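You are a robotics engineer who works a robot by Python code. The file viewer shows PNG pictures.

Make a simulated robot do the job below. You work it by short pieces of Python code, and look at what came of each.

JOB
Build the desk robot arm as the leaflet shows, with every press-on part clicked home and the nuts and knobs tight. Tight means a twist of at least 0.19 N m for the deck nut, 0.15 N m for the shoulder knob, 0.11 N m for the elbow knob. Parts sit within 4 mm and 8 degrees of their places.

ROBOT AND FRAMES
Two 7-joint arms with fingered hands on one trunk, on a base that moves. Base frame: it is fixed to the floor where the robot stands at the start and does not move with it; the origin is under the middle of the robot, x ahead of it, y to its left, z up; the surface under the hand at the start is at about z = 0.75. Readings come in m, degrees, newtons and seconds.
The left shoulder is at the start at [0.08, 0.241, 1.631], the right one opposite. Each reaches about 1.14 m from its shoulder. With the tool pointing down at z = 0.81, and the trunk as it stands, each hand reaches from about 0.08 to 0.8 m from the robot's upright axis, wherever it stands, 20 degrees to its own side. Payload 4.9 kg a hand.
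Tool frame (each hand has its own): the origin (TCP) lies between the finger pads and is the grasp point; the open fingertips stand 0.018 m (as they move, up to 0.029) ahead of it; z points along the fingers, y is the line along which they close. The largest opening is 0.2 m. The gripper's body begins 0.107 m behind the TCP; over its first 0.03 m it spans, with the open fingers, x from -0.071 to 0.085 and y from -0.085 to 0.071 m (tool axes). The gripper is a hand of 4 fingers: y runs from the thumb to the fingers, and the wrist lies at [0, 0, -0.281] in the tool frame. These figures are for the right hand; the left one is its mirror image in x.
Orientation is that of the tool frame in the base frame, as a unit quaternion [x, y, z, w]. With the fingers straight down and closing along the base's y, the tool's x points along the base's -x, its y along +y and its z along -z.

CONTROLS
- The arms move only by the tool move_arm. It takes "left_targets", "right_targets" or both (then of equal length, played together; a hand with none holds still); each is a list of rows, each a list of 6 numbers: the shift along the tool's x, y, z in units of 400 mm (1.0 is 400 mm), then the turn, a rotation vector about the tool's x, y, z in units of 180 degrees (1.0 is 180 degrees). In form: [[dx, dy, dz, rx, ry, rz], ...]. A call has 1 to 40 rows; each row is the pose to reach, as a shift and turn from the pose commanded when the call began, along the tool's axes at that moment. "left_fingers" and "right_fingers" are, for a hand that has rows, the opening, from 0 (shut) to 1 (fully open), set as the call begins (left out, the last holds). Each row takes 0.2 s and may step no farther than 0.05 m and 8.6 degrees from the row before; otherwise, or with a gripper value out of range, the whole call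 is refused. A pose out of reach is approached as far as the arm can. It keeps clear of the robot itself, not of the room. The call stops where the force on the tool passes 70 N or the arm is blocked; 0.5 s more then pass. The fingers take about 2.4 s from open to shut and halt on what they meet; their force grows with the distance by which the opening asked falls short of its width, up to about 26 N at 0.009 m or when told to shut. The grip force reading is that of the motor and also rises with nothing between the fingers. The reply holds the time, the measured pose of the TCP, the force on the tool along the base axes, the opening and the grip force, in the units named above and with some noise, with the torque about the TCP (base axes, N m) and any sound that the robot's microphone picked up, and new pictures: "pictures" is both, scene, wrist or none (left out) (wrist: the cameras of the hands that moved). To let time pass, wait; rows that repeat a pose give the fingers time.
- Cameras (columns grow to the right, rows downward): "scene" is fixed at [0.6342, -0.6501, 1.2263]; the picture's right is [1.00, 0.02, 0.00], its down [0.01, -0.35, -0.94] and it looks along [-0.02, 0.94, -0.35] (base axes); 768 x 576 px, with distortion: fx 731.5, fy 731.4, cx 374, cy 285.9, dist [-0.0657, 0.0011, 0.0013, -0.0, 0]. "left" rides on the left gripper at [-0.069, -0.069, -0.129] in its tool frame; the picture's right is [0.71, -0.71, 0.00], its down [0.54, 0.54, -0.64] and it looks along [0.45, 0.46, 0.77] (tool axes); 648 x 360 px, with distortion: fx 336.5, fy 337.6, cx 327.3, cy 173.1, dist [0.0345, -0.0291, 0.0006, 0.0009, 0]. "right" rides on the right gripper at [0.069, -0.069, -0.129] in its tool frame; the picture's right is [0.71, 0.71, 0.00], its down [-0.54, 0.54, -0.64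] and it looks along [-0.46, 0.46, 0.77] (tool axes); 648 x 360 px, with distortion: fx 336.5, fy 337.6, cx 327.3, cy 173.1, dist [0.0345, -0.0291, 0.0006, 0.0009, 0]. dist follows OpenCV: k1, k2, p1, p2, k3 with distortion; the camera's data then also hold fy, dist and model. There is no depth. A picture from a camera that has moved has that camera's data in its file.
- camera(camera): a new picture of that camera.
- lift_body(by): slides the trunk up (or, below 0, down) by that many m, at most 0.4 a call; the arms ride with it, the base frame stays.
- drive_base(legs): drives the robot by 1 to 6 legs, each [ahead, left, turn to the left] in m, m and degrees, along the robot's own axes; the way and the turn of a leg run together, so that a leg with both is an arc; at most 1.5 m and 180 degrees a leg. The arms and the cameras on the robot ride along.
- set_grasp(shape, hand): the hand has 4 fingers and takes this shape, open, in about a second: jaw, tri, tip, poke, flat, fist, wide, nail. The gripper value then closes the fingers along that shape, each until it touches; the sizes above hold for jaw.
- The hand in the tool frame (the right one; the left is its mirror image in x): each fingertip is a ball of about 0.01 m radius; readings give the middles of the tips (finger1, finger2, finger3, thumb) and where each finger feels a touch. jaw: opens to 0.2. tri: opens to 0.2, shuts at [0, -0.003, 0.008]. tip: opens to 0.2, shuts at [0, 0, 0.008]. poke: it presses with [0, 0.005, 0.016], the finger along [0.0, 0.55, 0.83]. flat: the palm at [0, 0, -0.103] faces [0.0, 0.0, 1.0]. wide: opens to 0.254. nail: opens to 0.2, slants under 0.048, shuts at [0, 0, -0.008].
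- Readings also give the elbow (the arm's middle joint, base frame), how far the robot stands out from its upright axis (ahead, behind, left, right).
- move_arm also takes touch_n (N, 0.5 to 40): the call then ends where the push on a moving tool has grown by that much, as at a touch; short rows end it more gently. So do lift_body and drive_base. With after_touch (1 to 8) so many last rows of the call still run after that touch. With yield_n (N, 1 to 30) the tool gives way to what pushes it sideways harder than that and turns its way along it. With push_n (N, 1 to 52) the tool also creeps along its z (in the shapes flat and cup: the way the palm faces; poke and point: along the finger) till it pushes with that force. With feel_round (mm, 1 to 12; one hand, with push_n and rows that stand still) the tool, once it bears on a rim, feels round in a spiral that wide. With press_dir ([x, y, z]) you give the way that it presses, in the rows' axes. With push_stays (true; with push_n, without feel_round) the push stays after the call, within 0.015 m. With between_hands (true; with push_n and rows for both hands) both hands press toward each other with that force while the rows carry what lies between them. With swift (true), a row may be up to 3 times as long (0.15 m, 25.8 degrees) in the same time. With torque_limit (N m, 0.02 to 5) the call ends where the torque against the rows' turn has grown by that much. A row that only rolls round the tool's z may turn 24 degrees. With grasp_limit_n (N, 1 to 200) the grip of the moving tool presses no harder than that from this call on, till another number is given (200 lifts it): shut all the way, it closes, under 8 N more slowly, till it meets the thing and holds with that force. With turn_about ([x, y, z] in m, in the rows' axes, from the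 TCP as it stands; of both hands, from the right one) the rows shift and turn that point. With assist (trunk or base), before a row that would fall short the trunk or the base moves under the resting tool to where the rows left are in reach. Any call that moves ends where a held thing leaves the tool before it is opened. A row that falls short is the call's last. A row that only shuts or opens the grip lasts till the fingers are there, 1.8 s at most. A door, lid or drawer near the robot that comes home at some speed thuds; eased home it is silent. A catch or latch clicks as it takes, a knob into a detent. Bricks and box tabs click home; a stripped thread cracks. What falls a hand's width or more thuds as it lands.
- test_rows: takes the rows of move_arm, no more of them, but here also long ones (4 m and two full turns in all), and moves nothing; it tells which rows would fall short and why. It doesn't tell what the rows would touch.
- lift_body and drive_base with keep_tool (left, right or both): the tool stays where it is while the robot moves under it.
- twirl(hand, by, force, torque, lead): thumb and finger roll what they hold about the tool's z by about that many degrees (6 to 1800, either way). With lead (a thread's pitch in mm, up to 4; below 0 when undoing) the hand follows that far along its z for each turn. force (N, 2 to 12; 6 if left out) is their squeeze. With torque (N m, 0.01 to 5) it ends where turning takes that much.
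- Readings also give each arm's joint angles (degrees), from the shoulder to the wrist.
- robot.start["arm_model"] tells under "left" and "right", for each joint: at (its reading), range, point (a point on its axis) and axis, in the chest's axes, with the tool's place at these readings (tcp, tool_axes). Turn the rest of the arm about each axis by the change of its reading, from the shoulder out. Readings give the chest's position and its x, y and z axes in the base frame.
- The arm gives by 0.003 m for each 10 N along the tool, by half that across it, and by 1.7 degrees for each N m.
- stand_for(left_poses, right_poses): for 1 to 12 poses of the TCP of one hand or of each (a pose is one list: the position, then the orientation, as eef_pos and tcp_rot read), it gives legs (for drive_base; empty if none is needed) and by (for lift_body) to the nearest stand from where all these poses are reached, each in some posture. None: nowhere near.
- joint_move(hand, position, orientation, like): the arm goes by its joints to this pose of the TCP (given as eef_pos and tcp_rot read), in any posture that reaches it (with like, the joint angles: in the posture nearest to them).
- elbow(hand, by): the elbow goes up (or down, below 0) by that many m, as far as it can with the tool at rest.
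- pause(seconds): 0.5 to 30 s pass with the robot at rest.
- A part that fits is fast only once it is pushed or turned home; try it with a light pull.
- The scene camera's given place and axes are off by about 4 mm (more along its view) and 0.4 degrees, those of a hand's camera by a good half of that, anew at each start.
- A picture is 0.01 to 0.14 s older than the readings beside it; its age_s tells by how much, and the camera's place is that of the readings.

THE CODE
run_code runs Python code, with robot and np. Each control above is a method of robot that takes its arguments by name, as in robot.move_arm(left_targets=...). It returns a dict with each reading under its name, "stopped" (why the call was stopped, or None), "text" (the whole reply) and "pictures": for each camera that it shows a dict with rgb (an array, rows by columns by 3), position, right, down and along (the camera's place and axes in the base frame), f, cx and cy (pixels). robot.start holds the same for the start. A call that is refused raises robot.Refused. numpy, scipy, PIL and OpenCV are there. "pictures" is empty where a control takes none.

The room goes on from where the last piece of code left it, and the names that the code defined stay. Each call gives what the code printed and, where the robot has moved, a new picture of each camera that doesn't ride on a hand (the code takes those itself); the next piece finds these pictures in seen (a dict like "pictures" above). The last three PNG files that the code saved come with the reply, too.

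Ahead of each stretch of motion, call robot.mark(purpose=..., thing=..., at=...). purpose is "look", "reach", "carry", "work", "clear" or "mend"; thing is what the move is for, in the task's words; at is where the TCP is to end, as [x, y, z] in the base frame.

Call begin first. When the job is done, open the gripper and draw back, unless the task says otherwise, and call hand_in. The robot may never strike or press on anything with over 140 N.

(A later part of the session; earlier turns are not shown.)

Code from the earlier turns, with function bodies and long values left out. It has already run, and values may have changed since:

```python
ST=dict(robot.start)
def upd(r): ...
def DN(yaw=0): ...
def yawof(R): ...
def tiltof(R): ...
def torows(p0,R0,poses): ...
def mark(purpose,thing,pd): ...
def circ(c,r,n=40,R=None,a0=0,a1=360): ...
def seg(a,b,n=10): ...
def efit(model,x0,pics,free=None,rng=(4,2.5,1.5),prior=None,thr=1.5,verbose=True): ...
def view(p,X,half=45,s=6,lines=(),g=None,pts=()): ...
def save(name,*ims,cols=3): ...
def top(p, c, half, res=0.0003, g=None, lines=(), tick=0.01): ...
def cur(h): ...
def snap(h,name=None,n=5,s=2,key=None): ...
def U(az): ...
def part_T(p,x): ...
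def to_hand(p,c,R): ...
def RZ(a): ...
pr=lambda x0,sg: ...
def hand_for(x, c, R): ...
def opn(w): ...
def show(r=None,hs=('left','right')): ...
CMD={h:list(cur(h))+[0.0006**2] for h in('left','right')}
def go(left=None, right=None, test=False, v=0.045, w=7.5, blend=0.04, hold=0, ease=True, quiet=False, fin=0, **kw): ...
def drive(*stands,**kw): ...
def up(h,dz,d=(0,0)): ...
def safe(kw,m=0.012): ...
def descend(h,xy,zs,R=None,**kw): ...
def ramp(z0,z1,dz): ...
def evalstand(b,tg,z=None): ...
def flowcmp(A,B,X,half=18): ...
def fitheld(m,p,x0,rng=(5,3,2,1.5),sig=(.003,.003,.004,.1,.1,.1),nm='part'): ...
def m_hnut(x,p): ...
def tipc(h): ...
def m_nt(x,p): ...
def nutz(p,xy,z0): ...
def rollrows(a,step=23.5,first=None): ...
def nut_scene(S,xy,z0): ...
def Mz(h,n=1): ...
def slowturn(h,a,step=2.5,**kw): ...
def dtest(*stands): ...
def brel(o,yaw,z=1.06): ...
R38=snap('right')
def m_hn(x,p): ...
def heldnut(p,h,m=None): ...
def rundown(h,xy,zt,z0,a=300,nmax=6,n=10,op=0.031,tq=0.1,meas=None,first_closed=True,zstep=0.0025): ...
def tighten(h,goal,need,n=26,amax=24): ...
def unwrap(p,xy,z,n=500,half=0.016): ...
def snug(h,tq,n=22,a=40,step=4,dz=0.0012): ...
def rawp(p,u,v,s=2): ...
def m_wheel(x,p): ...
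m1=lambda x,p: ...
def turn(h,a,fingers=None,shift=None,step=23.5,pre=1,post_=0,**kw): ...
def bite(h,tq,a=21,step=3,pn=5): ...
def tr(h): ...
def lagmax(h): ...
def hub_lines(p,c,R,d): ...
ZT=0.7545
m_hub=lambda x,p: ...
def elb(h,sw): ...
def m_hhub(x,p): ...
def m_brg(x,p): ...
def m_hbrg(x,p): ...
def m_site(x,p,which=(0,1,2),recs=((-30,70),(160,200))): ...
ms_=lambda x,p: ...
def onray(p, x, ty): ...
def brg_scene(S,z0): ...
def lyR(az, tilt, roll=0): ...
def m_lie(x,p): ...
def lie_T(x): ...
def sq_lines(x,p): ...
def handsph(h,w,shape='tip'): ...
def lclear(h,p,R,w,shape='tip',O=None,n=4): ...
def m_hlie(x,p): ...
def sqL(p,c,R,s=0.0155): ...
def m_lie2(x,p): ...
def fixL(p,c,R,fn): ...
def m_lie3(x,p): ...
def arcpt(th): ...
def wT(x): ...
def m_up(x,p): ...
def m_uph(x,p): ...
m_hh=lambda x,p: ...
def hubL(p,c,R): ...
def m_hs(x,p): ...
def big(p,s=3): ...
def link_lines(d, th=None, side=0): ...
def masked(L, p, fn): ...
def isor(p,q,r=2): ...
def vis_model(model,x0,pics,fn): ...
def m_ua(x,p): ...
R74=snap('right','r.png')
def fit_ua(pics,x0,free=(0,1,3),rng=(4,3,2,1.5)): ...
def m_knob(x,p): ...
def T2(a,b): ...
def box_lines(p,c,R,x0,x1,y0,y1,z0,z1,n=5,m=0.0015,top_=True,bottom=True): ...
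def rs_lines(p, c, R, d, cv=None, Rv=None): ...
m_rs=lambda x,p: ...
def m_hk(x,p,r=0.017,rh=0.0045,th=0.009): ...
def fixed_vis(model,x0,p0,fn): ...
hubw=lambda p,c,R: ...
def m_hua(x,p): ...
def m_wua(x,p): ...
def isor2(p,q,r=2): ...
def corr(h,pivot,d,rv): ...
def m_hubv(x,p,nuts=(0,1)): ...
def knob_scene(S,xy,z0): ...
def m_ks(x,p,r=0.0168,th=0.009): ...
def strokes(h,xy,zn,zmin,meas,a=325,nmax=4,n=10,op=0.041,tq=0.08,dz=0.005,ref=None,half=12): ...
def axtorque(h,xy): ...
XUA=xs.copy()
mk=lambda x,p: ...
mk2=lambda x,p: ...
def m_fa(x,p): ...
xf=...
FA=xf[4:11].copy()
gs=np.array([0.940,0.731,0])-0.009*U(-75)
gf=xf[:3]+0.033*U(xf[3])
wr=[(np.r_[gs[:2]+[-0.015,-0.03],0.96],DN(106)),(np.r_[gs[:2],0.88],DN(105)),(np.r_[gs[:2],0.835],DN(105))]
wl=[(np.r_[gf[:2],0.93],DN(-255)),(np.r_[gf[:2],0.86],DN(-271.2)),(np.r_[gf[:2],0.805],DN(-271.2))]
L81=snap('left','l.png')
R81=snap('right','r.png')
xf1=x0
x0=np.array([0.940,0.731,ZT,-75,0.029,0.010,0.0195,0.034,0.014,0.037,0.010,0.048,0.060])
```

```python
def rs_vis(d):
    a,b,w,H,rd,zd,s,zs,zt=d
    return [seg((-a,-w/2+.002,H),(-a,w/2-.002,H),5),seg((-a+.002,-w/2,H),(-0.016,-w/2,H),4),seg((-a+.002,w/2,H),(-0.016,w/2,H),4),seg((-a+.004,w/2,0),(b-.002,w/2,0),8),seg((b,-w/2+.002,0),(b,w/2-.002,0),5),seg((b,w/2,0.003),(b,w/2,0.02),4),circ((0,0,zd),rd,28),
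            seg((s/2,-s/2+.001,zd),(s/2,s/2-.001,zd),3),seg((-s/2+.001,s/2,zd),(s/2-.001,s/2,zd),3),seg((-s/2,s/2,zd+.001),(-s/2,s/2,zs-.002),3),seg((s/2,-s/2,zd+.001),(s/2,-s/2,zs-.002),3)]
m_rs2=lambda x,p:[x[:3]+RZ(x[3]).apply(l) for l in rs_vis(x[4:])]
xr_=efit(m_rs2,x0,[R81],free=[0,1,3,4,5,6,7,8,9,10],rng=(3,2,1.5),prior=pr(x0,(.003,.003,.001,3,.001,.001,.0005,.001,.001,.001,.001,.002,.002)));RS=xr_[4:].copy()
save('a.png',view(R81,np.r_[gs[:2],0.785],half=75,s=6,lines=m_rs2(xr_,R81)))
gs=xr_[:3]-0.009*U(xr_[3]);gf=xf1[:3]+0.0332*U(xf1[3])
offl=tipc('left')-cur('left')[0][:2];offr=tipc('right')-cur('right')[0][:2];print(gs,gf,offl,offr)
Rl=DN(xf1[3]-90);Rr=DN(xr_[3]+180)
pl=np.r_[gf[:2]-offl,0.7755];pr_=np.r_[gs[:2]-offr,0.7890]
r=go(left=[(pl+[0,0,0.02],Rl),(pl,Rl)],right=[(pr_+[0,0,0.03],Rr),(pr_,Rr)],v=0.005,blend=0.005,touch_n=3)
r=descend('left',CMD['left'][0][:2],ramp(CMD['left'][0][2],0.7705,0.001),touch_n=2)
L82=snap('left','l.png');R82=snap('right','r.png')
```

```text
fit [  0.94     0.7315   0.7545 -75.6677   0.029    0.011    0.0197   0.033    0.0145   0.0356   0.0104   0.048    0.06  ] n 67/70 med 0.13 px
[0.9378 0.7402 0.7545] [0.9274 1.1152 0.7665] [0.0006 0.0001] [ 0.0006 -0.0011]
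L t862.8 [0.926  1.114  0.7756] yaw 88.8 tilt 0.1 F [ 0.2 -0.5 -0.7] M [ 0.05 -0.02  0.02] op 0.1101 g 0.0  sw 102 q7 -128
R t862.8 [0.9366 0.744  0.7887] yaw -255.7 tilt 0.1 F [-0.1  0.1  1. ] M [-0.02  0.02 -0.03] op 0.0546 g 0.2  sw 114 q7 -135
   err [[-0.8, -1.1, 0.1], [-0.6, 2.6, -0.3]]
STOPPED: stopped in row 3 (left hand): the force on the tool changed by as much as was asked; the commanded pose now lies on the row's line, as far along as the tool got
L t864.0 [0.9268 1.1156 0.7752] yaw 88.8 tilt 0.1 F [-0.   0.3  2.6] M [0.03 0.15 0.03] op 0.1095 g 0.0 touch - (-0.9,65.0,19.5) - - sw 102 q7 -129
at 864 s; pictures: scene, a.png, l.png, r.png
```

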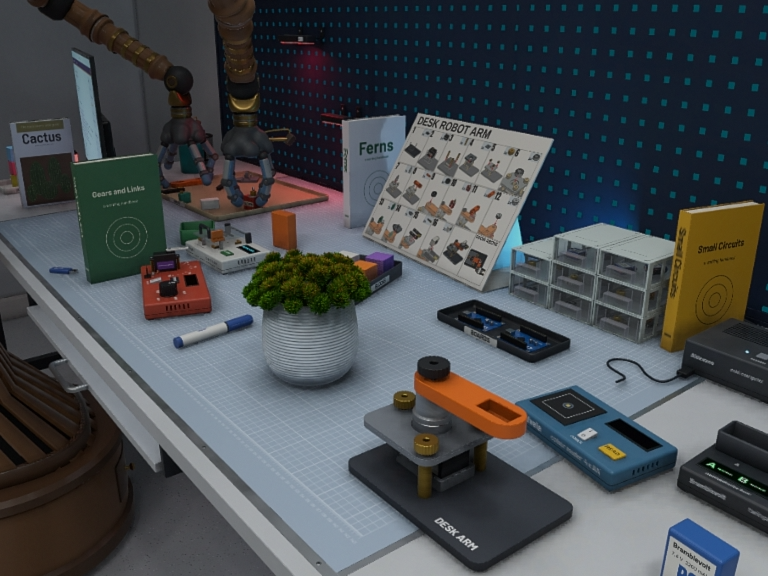

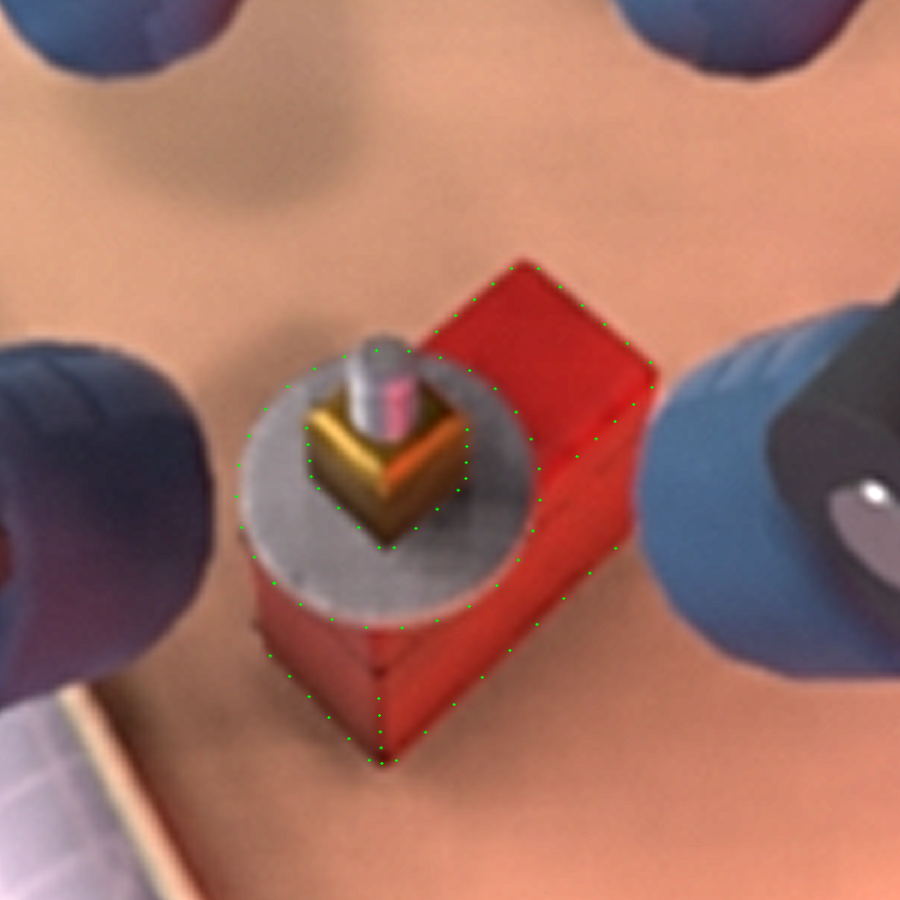

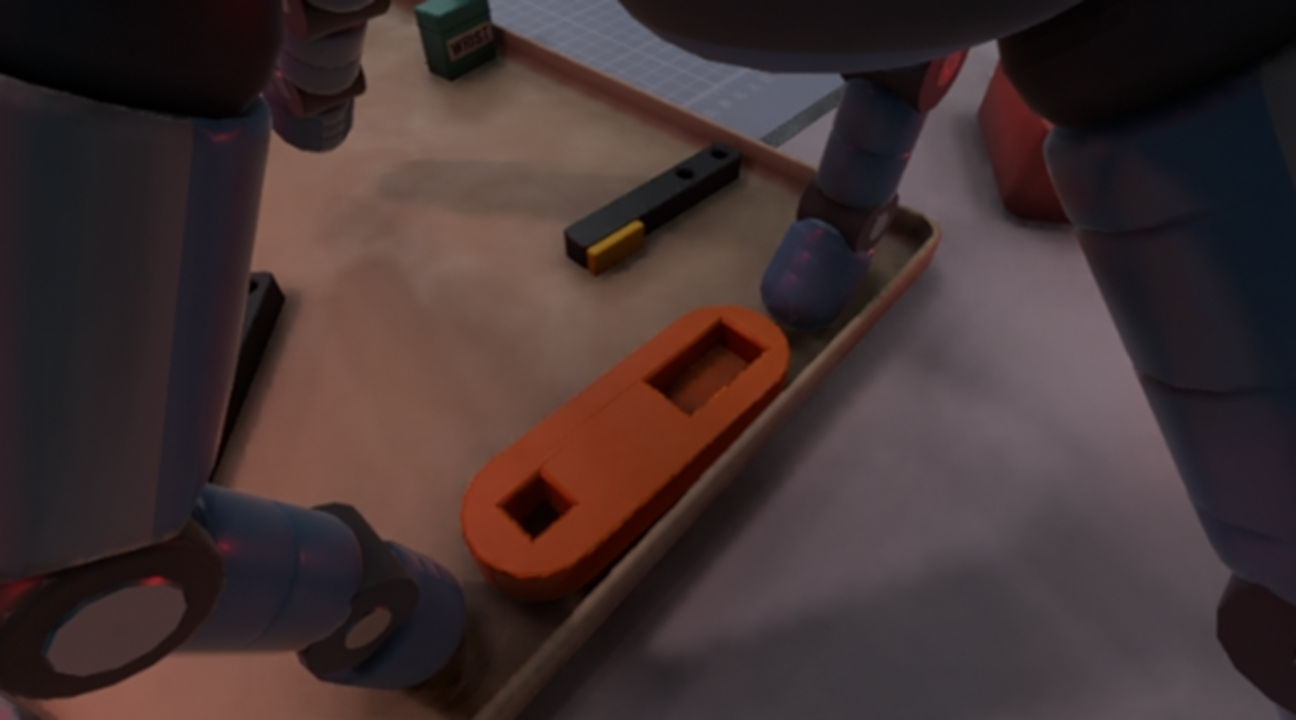

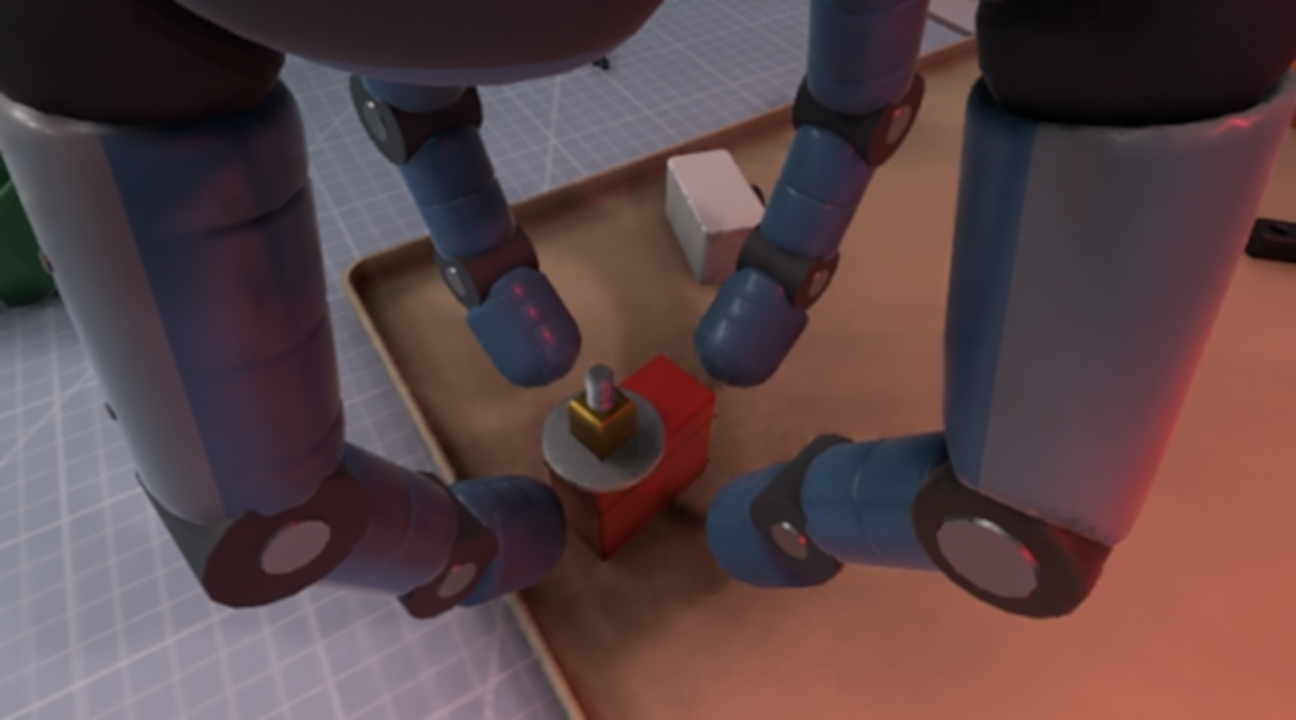

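```python
def tips_in(h,c,R,idx=(0,1,2,3)):
    p,Rt=cur(h);T=np.array(ST[h+'_fingertips']);return np.array([(R.inv().apply(p+Rt.apply(T[i])-c)*1e3).round(1) for i in idx])
FA[3]=0.0125;FA[6]=0.0150;xf1[4:11]=FA
x0=xf1.copy()
for it in range(2): x0=efit(vis_model(m_fa,x0,[L82],isor2),x0,[L82],free=[0,1,3] if it==0 else [0,1,2,3,4,6,7,8,9,10],rng=(6,4,2.5,1.5) if it==0 else(2,1.5),prior=pr(x0,(.003,.003,.0005,2,.001,.001,.001,.001,.001,.001,.001)))
xf2=x0;print(tips_in('left',xf2[:3],RZ(xf2[3]),(1,3)))
xr2_=efit(m_rs2,xr_,[R82],free=[0,1,3],rng=(6,4,2.5,1.5));print(tips_in('right',xr2_[:3],RZ(xr2_[3])))
save('a.png',view(L82,gf,half=150,s=3,lines=m_fa(xf2,L82)),view(R82,np.r_[gs[:2],0.785],half=75,s=6,lines=m_rs2(xr2_,R82)))
```

```text
fit [  0.9593   1.114    0.7665 178.7321   0.0172   0.0005   0.0658   0.0125   0.0428   0.0735   0.015 ] n 97/106 med 0.42 px
fit [  0.9596   1.1142   0.7668 178.9923   0.0169   0.0005   0.0666   0.0119   0.0429   0.0734   0.0156] n 102/108 med 0.22 px
[[ 96.8  -1.1   0.1]
 [-32.1  -0.8   0.1]]
fit [  0.9401   0.7333   0.7545 -75.7307   0.029    0.011    0.0197   0.033    0.0145   0.0356   0.0104   0.048    0.06  ] n 65/70 med 0.28 px
[[ 27.2  -0.4  26.2]
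 [-11.2 -36.7  25.5]
 [-46.5  -0.5  26. ]
 [-10.7  35.6  25.5]]
at 864 s; pictures: a.png
```

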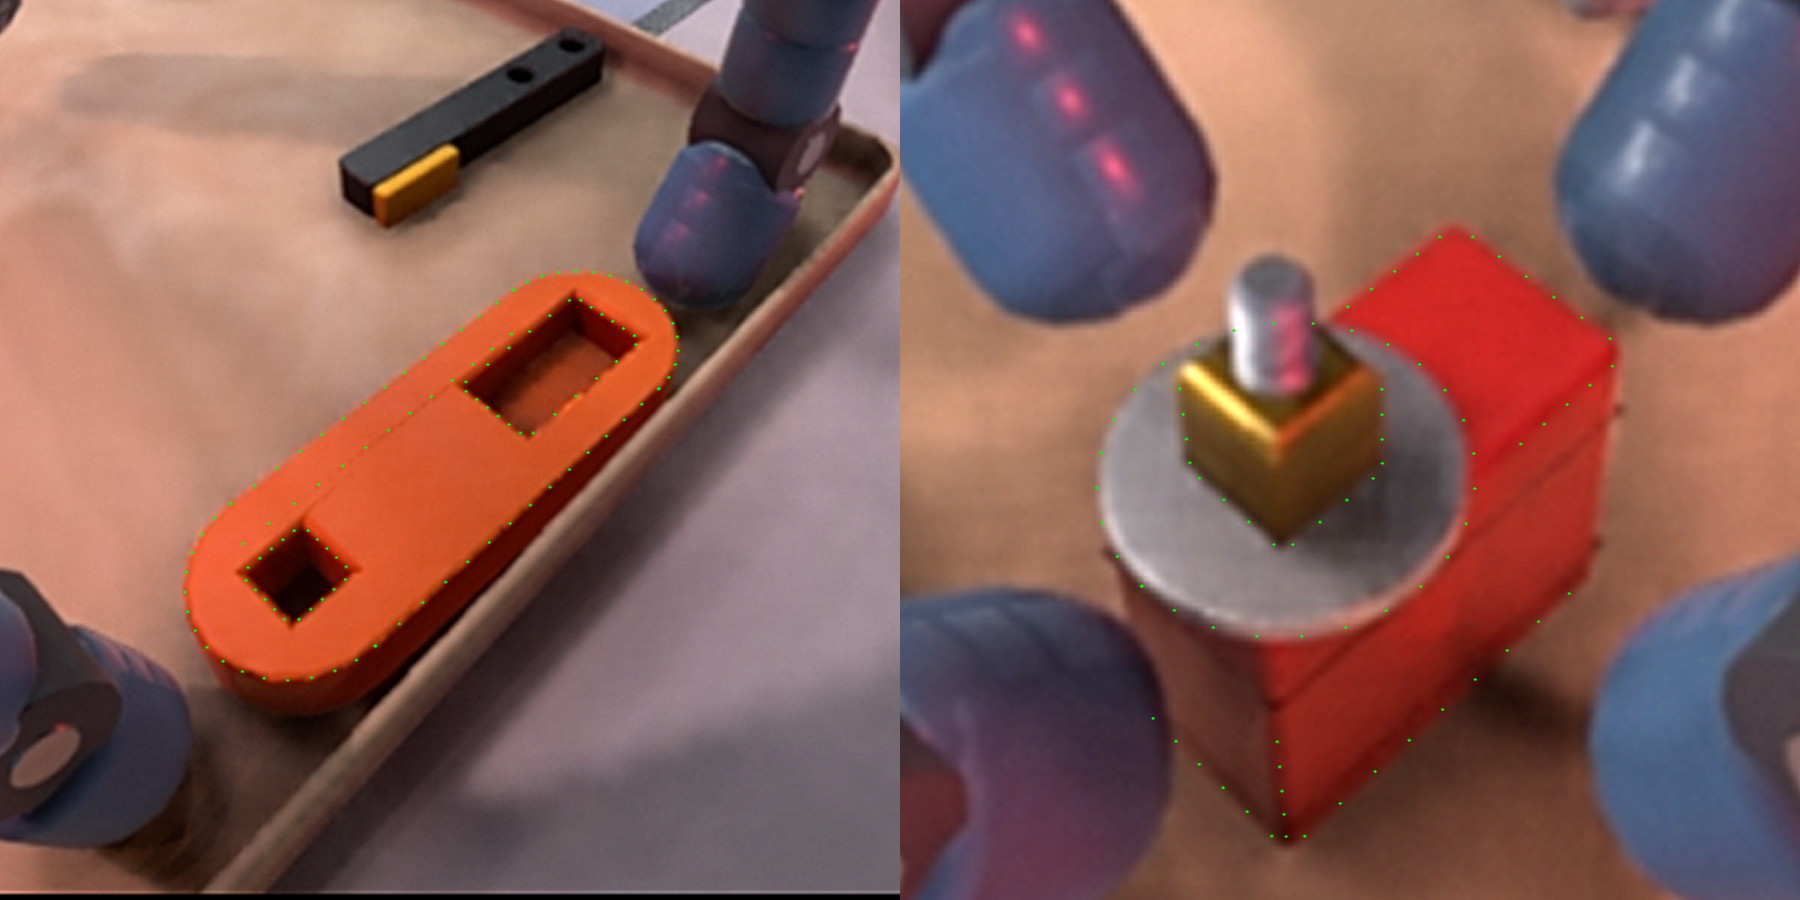

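```python
FA=xf2[4:11].copy()
pl,Rl=CMD['left'][:2];pr_,Rr=CMD['right'][:2]
PL=[(pl+[0,-0.0005,-0.0005],Rl)]*3;PR=[(pr_,Rr)]*3
r=upd(robot.move_arm(left_targets=torows(pl,Rl,PL[:1])+[[0]*6]*0,right_targets=[[0]*6],left_fingers=0.0,right_fingers=0.0,grasp_limit_n=16));CMD['left'][0]=PL[0][0];show(r);tr('left');tr('right')
r=upd(robot.move_arm(left_targets=[[0]*6]*2,right_targets=[[0]*6]*2));show(r);tr('left');tr('right')
```

```text
L t866.1 [0.9261 1.1141 0.7752] yaw 88.9 tilt 0.2 F [-1.   0.2  1.6] M [-0.02  0.1  -0.01] op 0.0959 g 15.5 touch - (0.6,51.9,9.1) - (-0.5,-48.5,7.7) sw 102 q7 -129
R t866.1 [0.9366 0.7437 0.7886] yaw -255.7 tilt 0.0 F [-1.4  1.3 -0.3] M [ 0.   -0.03  0.  ] op 0.0253 g 15.8 touch (20.7,0.3,7.0) (0.4,9.0,7.9) (-18.5,0.0,7.3) (-0.7,-11.6,7.0) sw 114 q7 -135
      r [118.2  57.6 120.7  55.2] ang [-0. -0. -0.  0.] z [5.4 6.9 4.4 8.3]
      r [28.1 16.8 26.  18.4] ang [0. 1. 2. 0.] z [7.5 7.9 7.2 8.4]
L t866.6 [0.9261 1.1141 0.7751] yaw 88.9 tilt 0.2 F [-1.   0.2  1.6] M [-0.01  0.12 -0.02] op 0.0959 g 16.0 touch - (0.0,51.3,8.4) - (-0.9,-48.0,9.0) sw 102 q7 -129
R t866.6 [0.9366 0.7437 0.7886] yaw -255.7 tilt 0.0 F [-0.1 -0.1  0. ] M [-0.01 -0.01 -0.05] op 0.0254 g 16.0 touch (20.5,0.0,7.0) (0.1,8.7,6.2) (-19.2,-0.1,7.3) (0.1,-10.8,6.7) sw 114 q7 -135
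      r [115.   57.6 117.2  55.2] ang [ 0. -0.  0.  0.] z [7.5 6.9 5.2 8.3]
      r [28.1 15.5 26.  17.2] ang [ 0. -0.  2.  0.] z [7.5 7.  7.2 7.2]
at 867 s; pictures: scene
```

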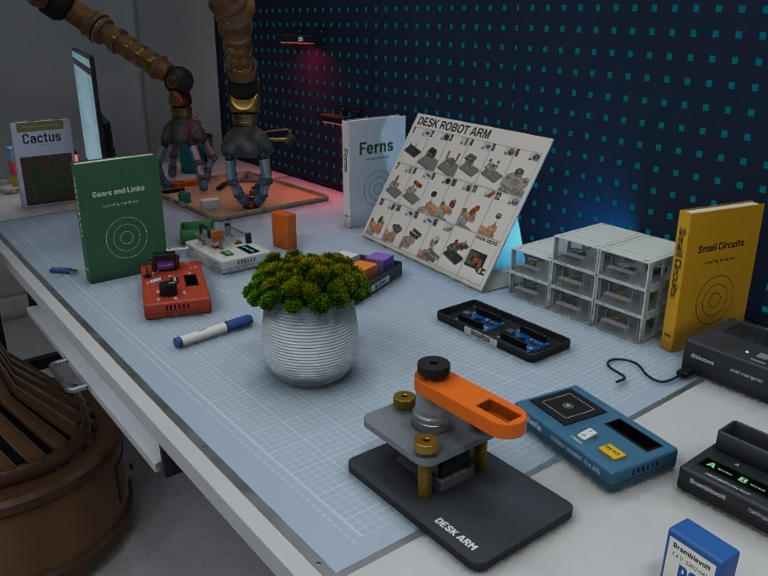

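```python
mark('carry','elbow servo and forearm',(0.552,-0.488,0.895))
r=go(left=[up('left',0.012,(0,-0.001)),up('left',0.03,(0,-0.004))],right=[up('right',0.012),up('right',0.03)],v=0.007,hold=1);tr('left');tr('right')
L83=snap('left','l.png');R83=snap('right','r.png')
def m_hfa(x,p):
    c,R=part_T(p,x);return [c+R.apply(l) for l in link_lines(FA,0.012,-1)]
xf0=to_hand(L82,xf2[:3],RZ(xf2[3]))
m_hfa2=fixed_vis(m_hfa,xf0,L83,isor2);xfh=fitheld(m_hfa2,L83,xf0,rng=(8,5,3,2,1.5),sig=(.002,.002,.001,.05,.05,.05),nm='forearm')
xs0=to_hand(R82,xr2_[:3],RZ(xr2_[3]))
def m_hrs(x,p):
    c,R=part_T(p,x);return [c+R.apply(l) for l in rs_vis(RS)]
save('a.png',view(L83,cur('left')[0],half=150,s=3,lines=m_hfa2(xfh,L83)),view(R83,cur('right')[0]-[0,0,0.005],half=75,s=6,lines=m_hrs(xs0,R83)))
```

```text
L t868.4 [0.9263 1.11   0.8035] yaw 88.9 tilt 0.1 F [0.3 0.2 0.8] M [ 0.01  0.03 -0.03] op 0.0955 g 16.1 touch - (0.0,50.4,7.7) - (-1.1,-49.8,7.9) sw 102 q7 -127
R t868.4 [0.9361 0.743  0.8204] yaw -255.7 tilt 0.1 F [-0.2  0.5 -1.1] M [ 0.   -0.01  0.03] op 0.0253 g 16.1 touch (21.7,-0.6,6.7) (-0.3,9.9,7.6) (-18.7,-0.3,7.0) (-0.3,-11.1,6.6) sw 114 q7 -133
   err [[0.1, 0.1, -1.3], [-0.7, -0.1, 1.6]]
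      r [115.   58.1 117.2  55.2] ang [ 0. -0.  0.  0.] z [7.5 8.5 5.2 8.3]
      r [28.1 15.5 26.  17.2] ang [ 0. -0.  2.  0.] z [7.5 7.  7.2 7.2]
forearm [0.9578 1.1092 0.7952] axis [-0.1 -1.2] yaw 179.4 in hand [  0.2 -31.5   8.3]
at 868 s; pictures: scene, l.png, r.png, a.png
```

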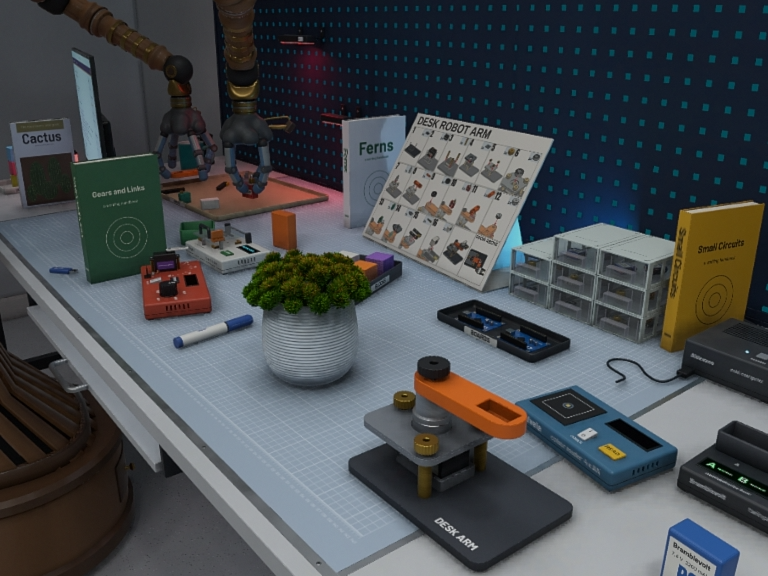

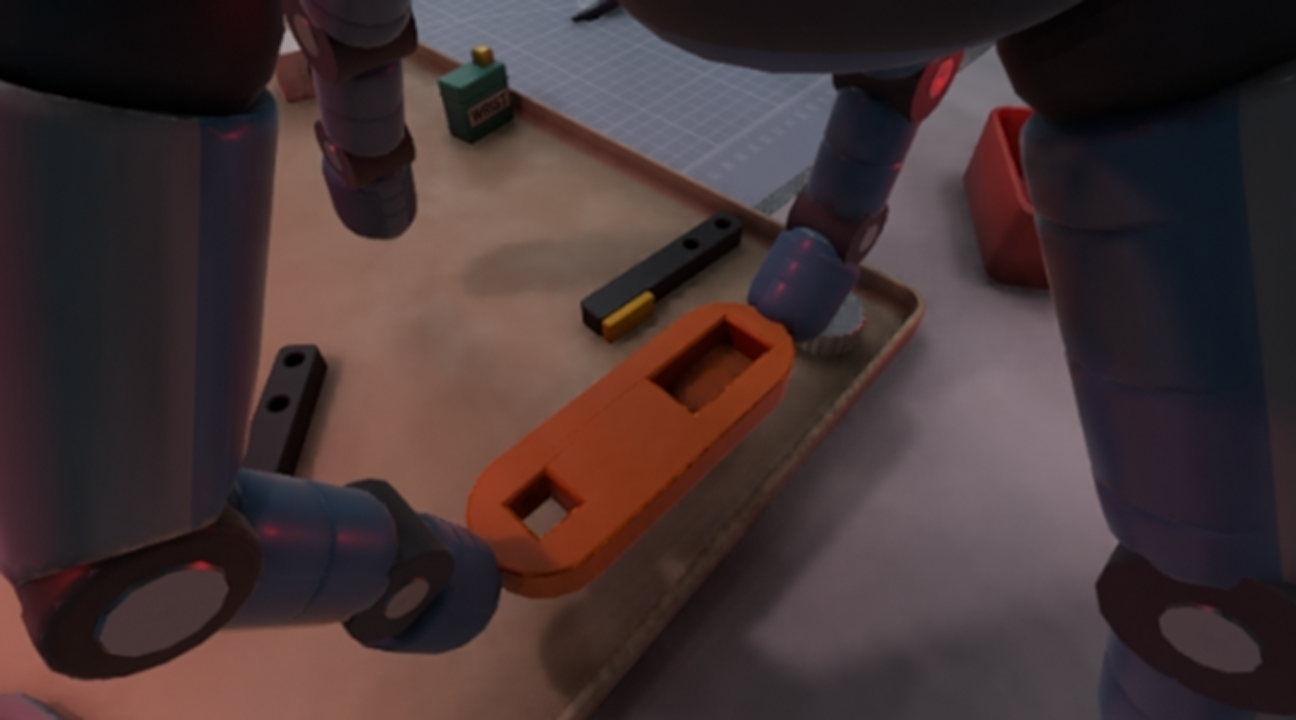

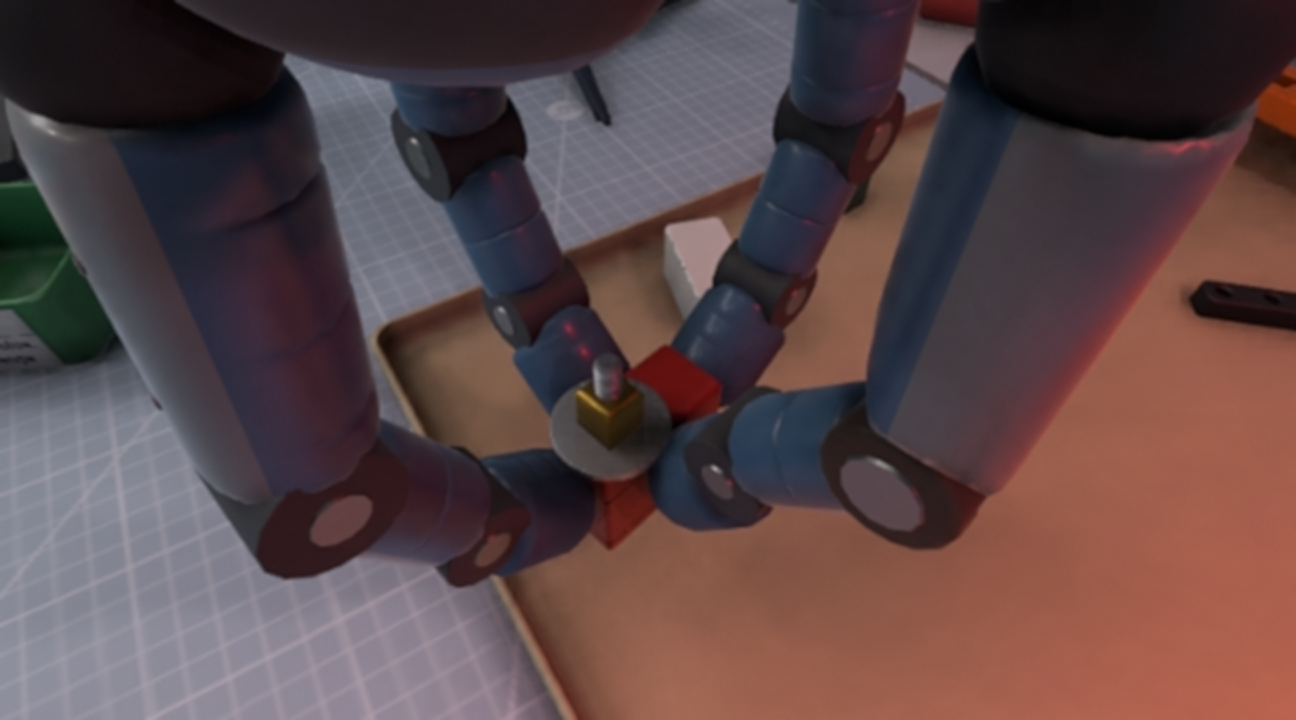

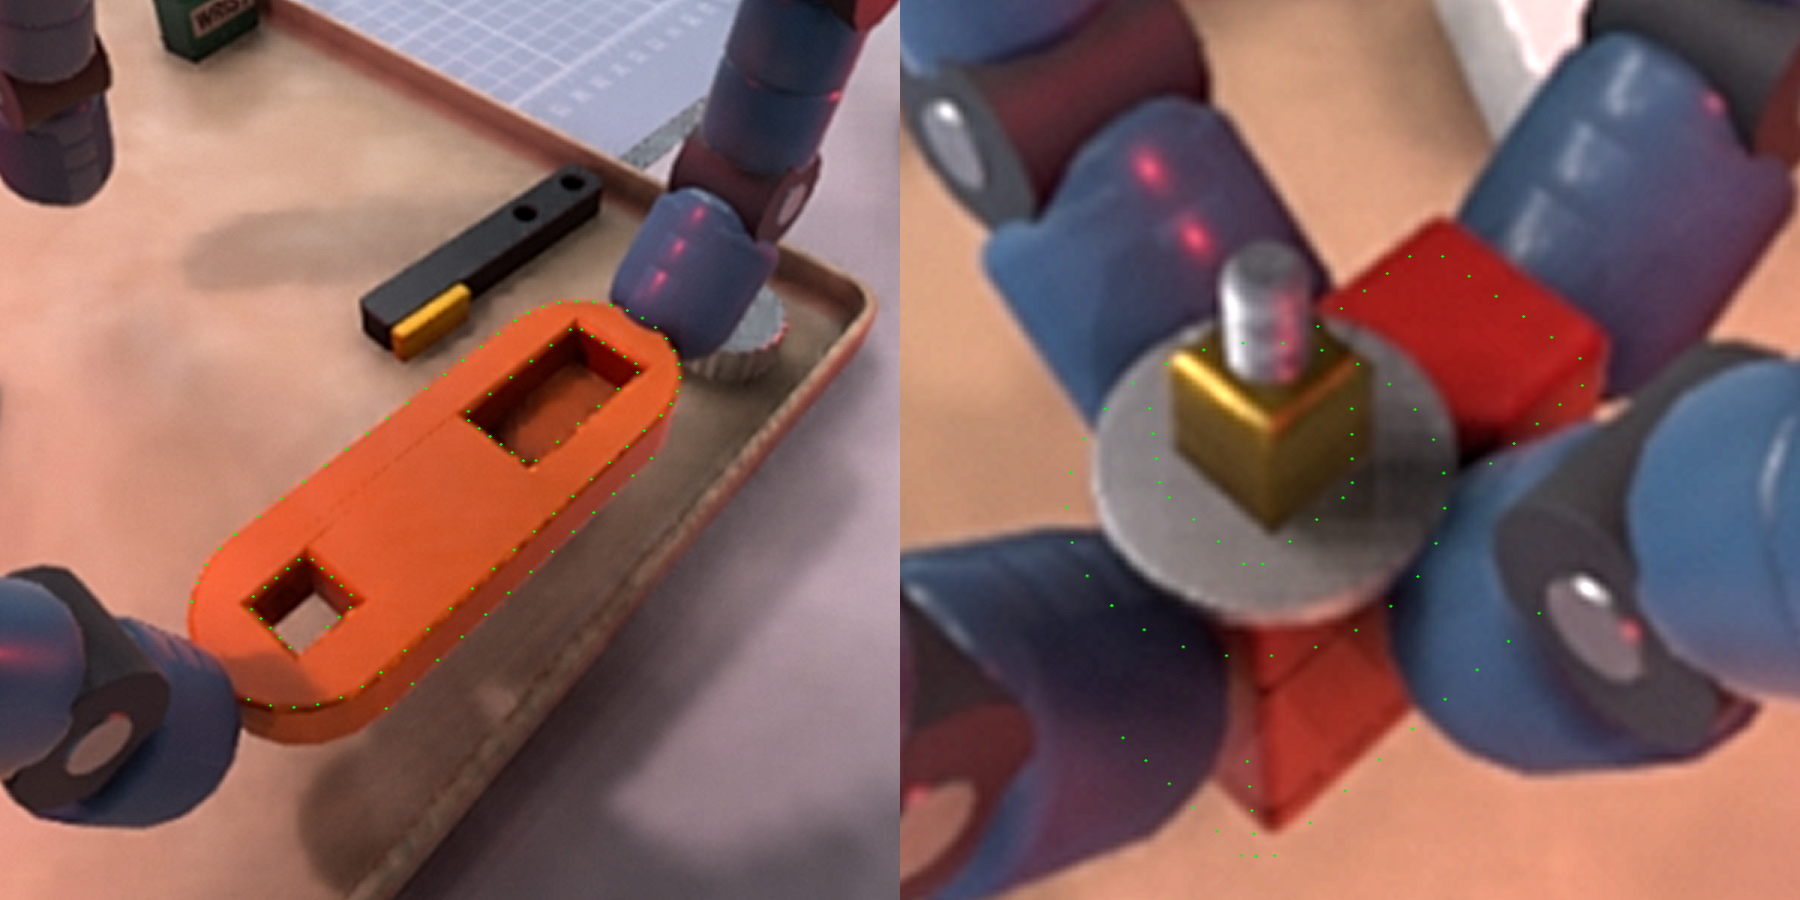

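```python
def rs_vis_h(d):
    a,b,w,H,rd,zd,s,zs,zt=d
    return [seg((-a,-w/2+.002,H),(-a,w/2-.002,H),5),seg((-a+.002,-w/2,H),(-0.016,-w/2,H),4),seg((-a+.002,w/2,H),(-0.018,w/2,H),3),seg((b-.012,w/2,0),(b-.002,w/2,0),4),seg((b,w/2-.007,0),(b,w/2-.002,0),3),seg((b,w/2,0.003),(b,w/2,0.024),5),circ((0,0,zd),rd,28),
            seg((s/2,-s/2+.001,zd),(s/2,s/2-.001,zd),3),seg((-s/2+.001,s/2,zd),(s/2-.001,s/2,zd),3),seg((-s/2,s/2,zd+.001),(-s/2,s/2,zs-.002),3),seg((s/2,-s/2,zd+.001),(s/2,-s/2,zs-.002),3)]
def m_hrs(x,p):
    c,R=part_T(p,x);return [c+R.apply(l) for l in rs_vis_h(RS)]
x0=xs0.copy();x0[0]-=0.003;xsh=fitheld(m_hrs,R83,x0,rng=(5,3,2,1.5),sig=(.002,.002,.0005,.02,.02,.05),nm='servo')
save('a.png',view(R83,cur('right')[0]-[0,0,0.005],half=75,s=6,lines=m_hrs(xsh,R83)))
tl=brel((0.64,0.30),-271,1.07);tr_=brel((0.64,-0.12),100,1.095)
wl=[up('left',0.08,(0,-0.01)),tl];wr=[up('right',0.08),tr_];safe(dict(left=wl,right=wr))
r=go(left=wl,right=wr,v=0.03)
L84=snap('left');xfh2=fitheld(m_hfa2,L84,xfh,rng=(4,2,1.5),sig=(.002,.002,.001,.05,.05,.05),nm='forearm')
A2=(0.085,-0.30,-15)
print(dtest(A2),evalstand(A2,[('left',(0.518,-0.498,0.918),90),('right',(0.552,-0.489,0.895),90),('right',(0.552,-0.498,0.93),140),('left',(0.49,-0.52,0.96),-200)]))
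```

```text
servo [0.9381 0.735  0.7873] axis [0.1 0.2] yaw -75.9 in hand [ 8.2  0.1 33.1]
 check left ('mug', 0.042) monitor 0.1 ikerr 0.00 q [  56   94 -103  109   89  -76 -121]
 check right ('ferns', 0.125) monitor 0.181 ikerr 0.00 q [  36  105 -109  109   98  -67 -129]
9 every row is in reach
L t871.4 [0.9377 1.0577 1.0692] yaw 89.0 tilt 0.3 F [ 0.4  0.  -0.3] M [ 0.   -0.01  0.  ] op 0.0955 g 16.3 touch - (-0.2,50.7,8.5) - (-1.4,-49.3,8.2) sw 100 q7 -121
R t871.4 [0.8786 0.6414 1.0947] yaw -259.9 tilt 0.3 F [-0.3 -0.4 -1.2] M [ 0.02 -0.01 -0.01] op 0.0248 g 15.4 touch (21.1,0.5,6.5) (0.1,10.4,8.2) (-18.8,1.3,6.3) (0.2,-10.1,6.7) sw 117 q7 -129
   err [[4.1, -1.3, -0.8], [-0.5, -1.1, -0.3]]
forearm [0.9696 1.0574 1.0617] axis [-0.1 -2.7] yaw 179.7 in hand [ -0.3 -32.    7.3]
('ferns', 0.102, 0.216, 'left', np.float64(0.42)) [('l', 'e0.0 q4 110 q7 -62', ('plant', 0.205, 0.69)), ('r', 'e0.0 q4 116 q7 -98', ('plant', 0.255, 1.016)), ('r', 'e0.0 q4 118 q7 -149', ('plant', 0.285, 1.036)), ('l', 'e0.0 q4 112 q7 11', ('plant', 0.285, 0.711))]
at 871 s; pictures: scene, a.png
```

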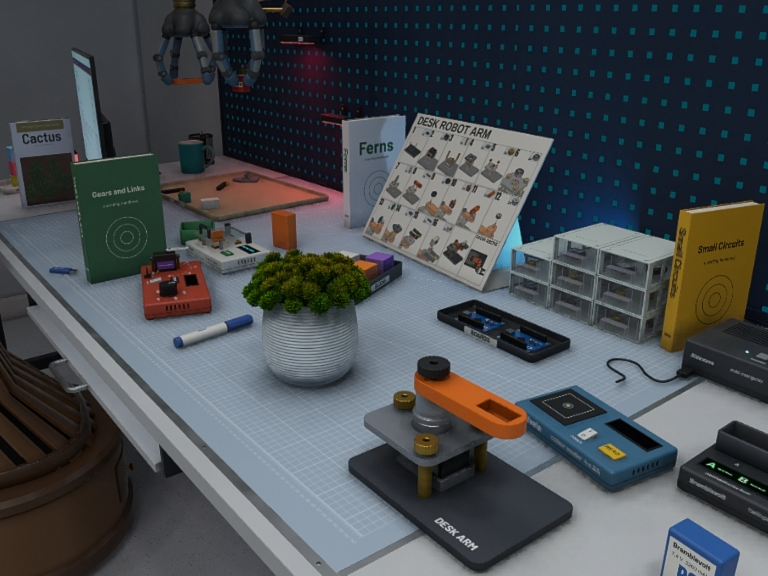

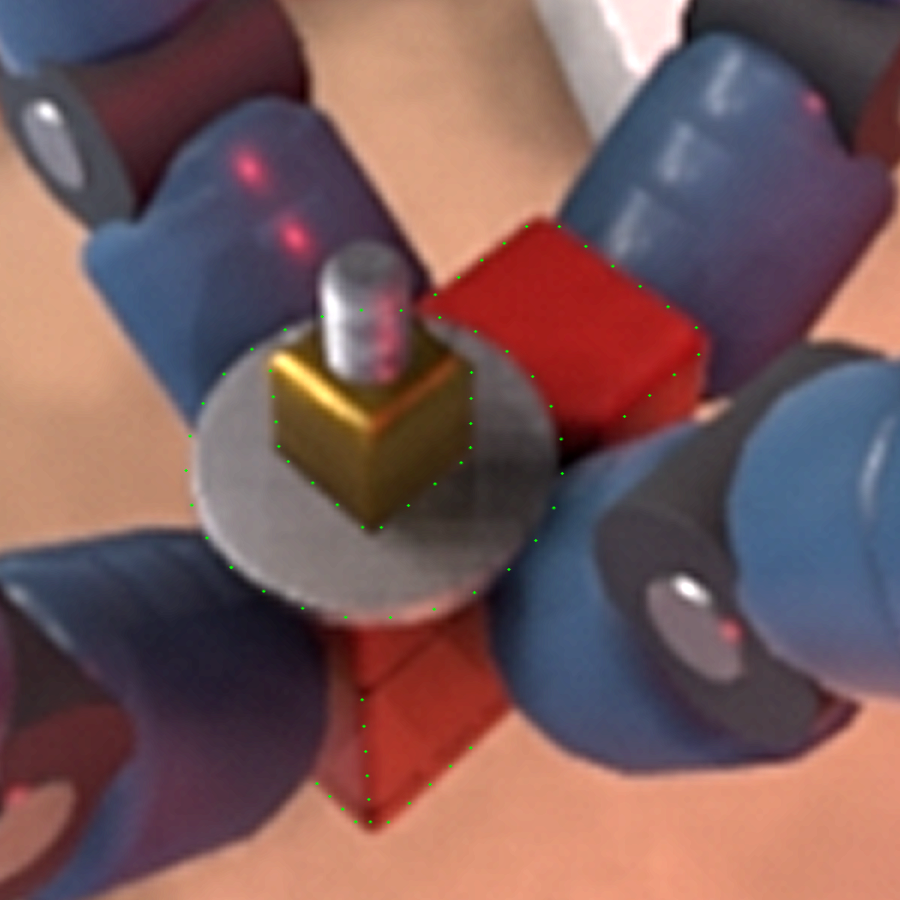

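```python
c,R=part_T(L83,xfh)
fl=[flowcmp(L83,L84,c+R.apply([s,0,0]),half=h) for s,h in((0.0,22),(0.055,22))];print(fl)
assert all(np.abs(f[0]).max()<1.5 for f in fl)
mark('carry','elbow servo',(0.552,-0.488,0.895))
r=drive(A2)
L85=snap('left');print([flowcmp(L83,L85,c+R.apply([s,0,0]),half=h) for s,h in((0.0,22),(0.055,22))])
R84=snap('right','r.png');xsh=fitheld(m_hrs,R84,xsh,rng=(3,2,1.5),sig=(.002,.002,.0005,.02,.02,.05),nm='servo')
```

```text
[(array([0.06, 0.61], dtype=float32), 0.833), (array([-0.41, -0.09], dtype=float32), 0.97)]
drive clearance ('ferns', 0.103, 0.216)
L t877.2 [ 0.7939 -0.1642  1.0689] yaw 82.4 tilt 0.3 F [ 0.5 -0.5 -0.7] M [ 0.03 -0.03  0.01] op 0.0955 g 16.1 touch - (-0.4,50.9,7.8) - (-1.3,-49.2,8.4) sw 100 q7 -121
R t877.2 [ 0.6904 -0.5721  1.0951] yaw -266.3 tilt 0.3 F [-0.2 -0.3 -0.4] M [ 0.01 -0.06 -0.04] op 0.0246 g 16.0 touch (21.2,1.9,7.1) (0.1,9.0,8.2) (-19.0,1.9,6.7) (-0.3,-9.6,7.2) sw 117 q7 -129
base [  0.097  -0.297 -13.545] z 1.4382
[(array([-0.58,  0.68], dtype=float32), 0.923), (array([-0.22, -0.11], dtype=float32), 0.971)]
servo [ 0.6902 -0.5808  1.0621] axis [-1.8  0.8] yaw -86.8 in hand [ 8.8  0.8 33. ]
at 877 s; pictures: scene, r.png
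```

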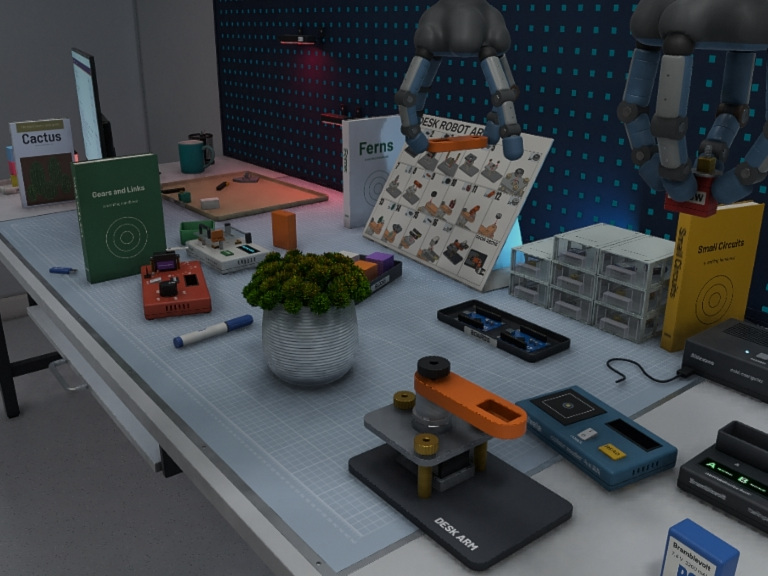

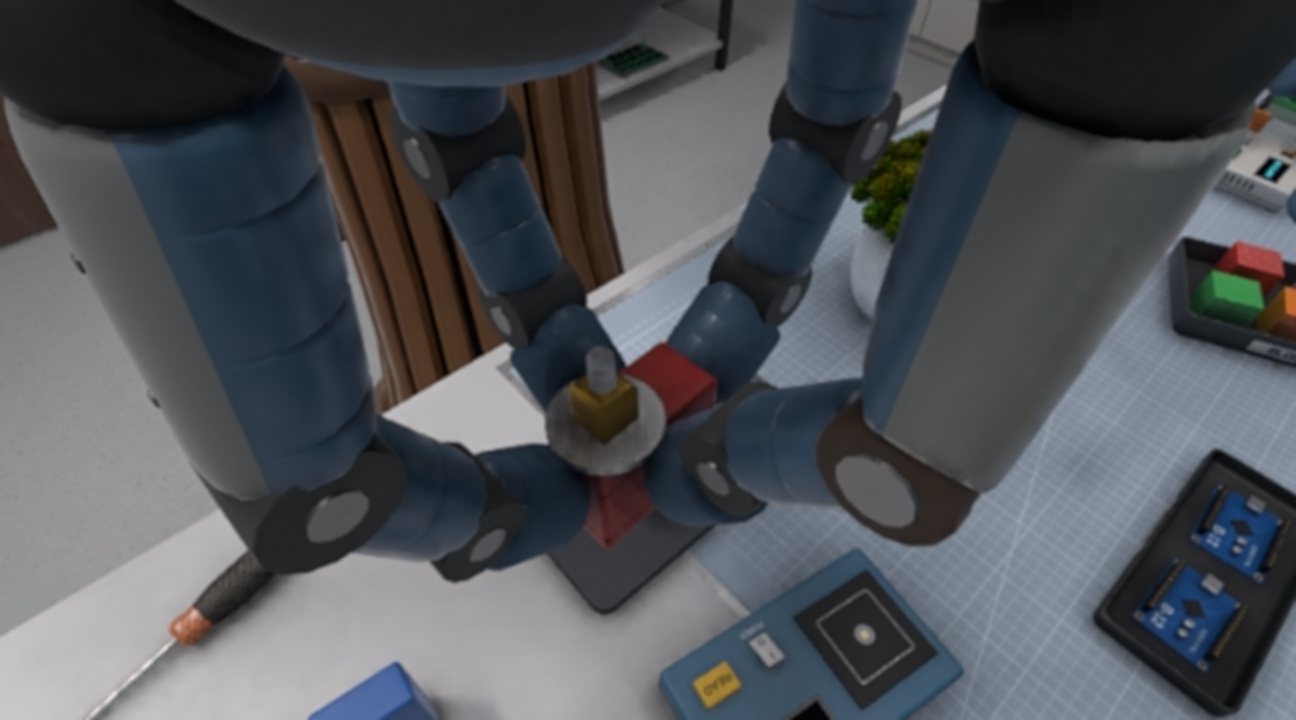

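```python
yw=XUA[5];cS=np.r_[0.5511,-0.3962,0.877]+0.101*U(yw)
Pa,Ra=hand_for(xsh,cS,RZ(yw));print(Pa,yawof(Ra),tiltof(Ra))
wr=[(Pa+[0.01,-0.005,0.07],Ra),(Pa,Ra)];safe(dict(right=wr))
r=go(right=wr,v=0.03,fin=1,hold=1)
R85=snap('right','r.png',n=8);S2=snap('scene',n=8)
xsh=fitheld(m_hrs,R85,xsh,rng=(3,2,1.5),sig=(.002,.002,.0005,.02,.02,.05),nm='servo');c,R=part_T(R85,xsh)
x0=XUA.copy();x0[3:5]=0
xw=efit(vis_model(m_wua,x0,[R85],isor2),x0,[R85],free=[0,1,5],rng=(6,4,3,2,1.5),prior=pr(x0,(.004,.004,.004,.05,.03,0.5)))
print('shaft place',xw[:3]+0.101*U(xw[5]))
save('a.png',view(R85,c,half=100,s=4.8,lines=m_hrs(xsh,R85)+m_wua(xw,R85)),view(S2,c+[0,0.009,0.01],half=48,s=10,lines=[c+R.apply(l) for l in box_lines(S2,c,R,-RS[0],RS[1],-RS[2]/2,RS[2]/2,0,RS[3])]))
```

```text
[ 0.554  -0.489   0.9101] -268.7704924713594 2.1632141226400208
 check right ('plant', 0.258) monitor 1.019 ikerr 0.00 q [  26   94 -129  119   75  -54  -99]
8 every row is in reach
R t880.1 [ 0.5533 -0.4887  0.9104] yaw -268.5 tilt 2.5 F [0.1 0.  0.1] M [ 0.03  0.   -0.01] op 0.0246 g 16.4 touch (20.4,2.1,6.5) (-0.5,9.5,8.1) (-18.4,1.3,8.0) (0.0,-9.4,7.6) sw 116 q7 -100
   err [[-0.6, 0.3, 0.3]]
servo [ 0.5523 -0.4972  0.8776] axis [-0.8  0.1] yaw -89.0 in hand [ 9.2  0.  32.6]
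fit [  0.5557  -0.3948   0.8714   0.       0.     -92.6632] n 18/21 med 0.28 px
shaft place [ 0.551  -0.4957  0.8714]
at 880 s; pictures: scene, r.png, a.png
```

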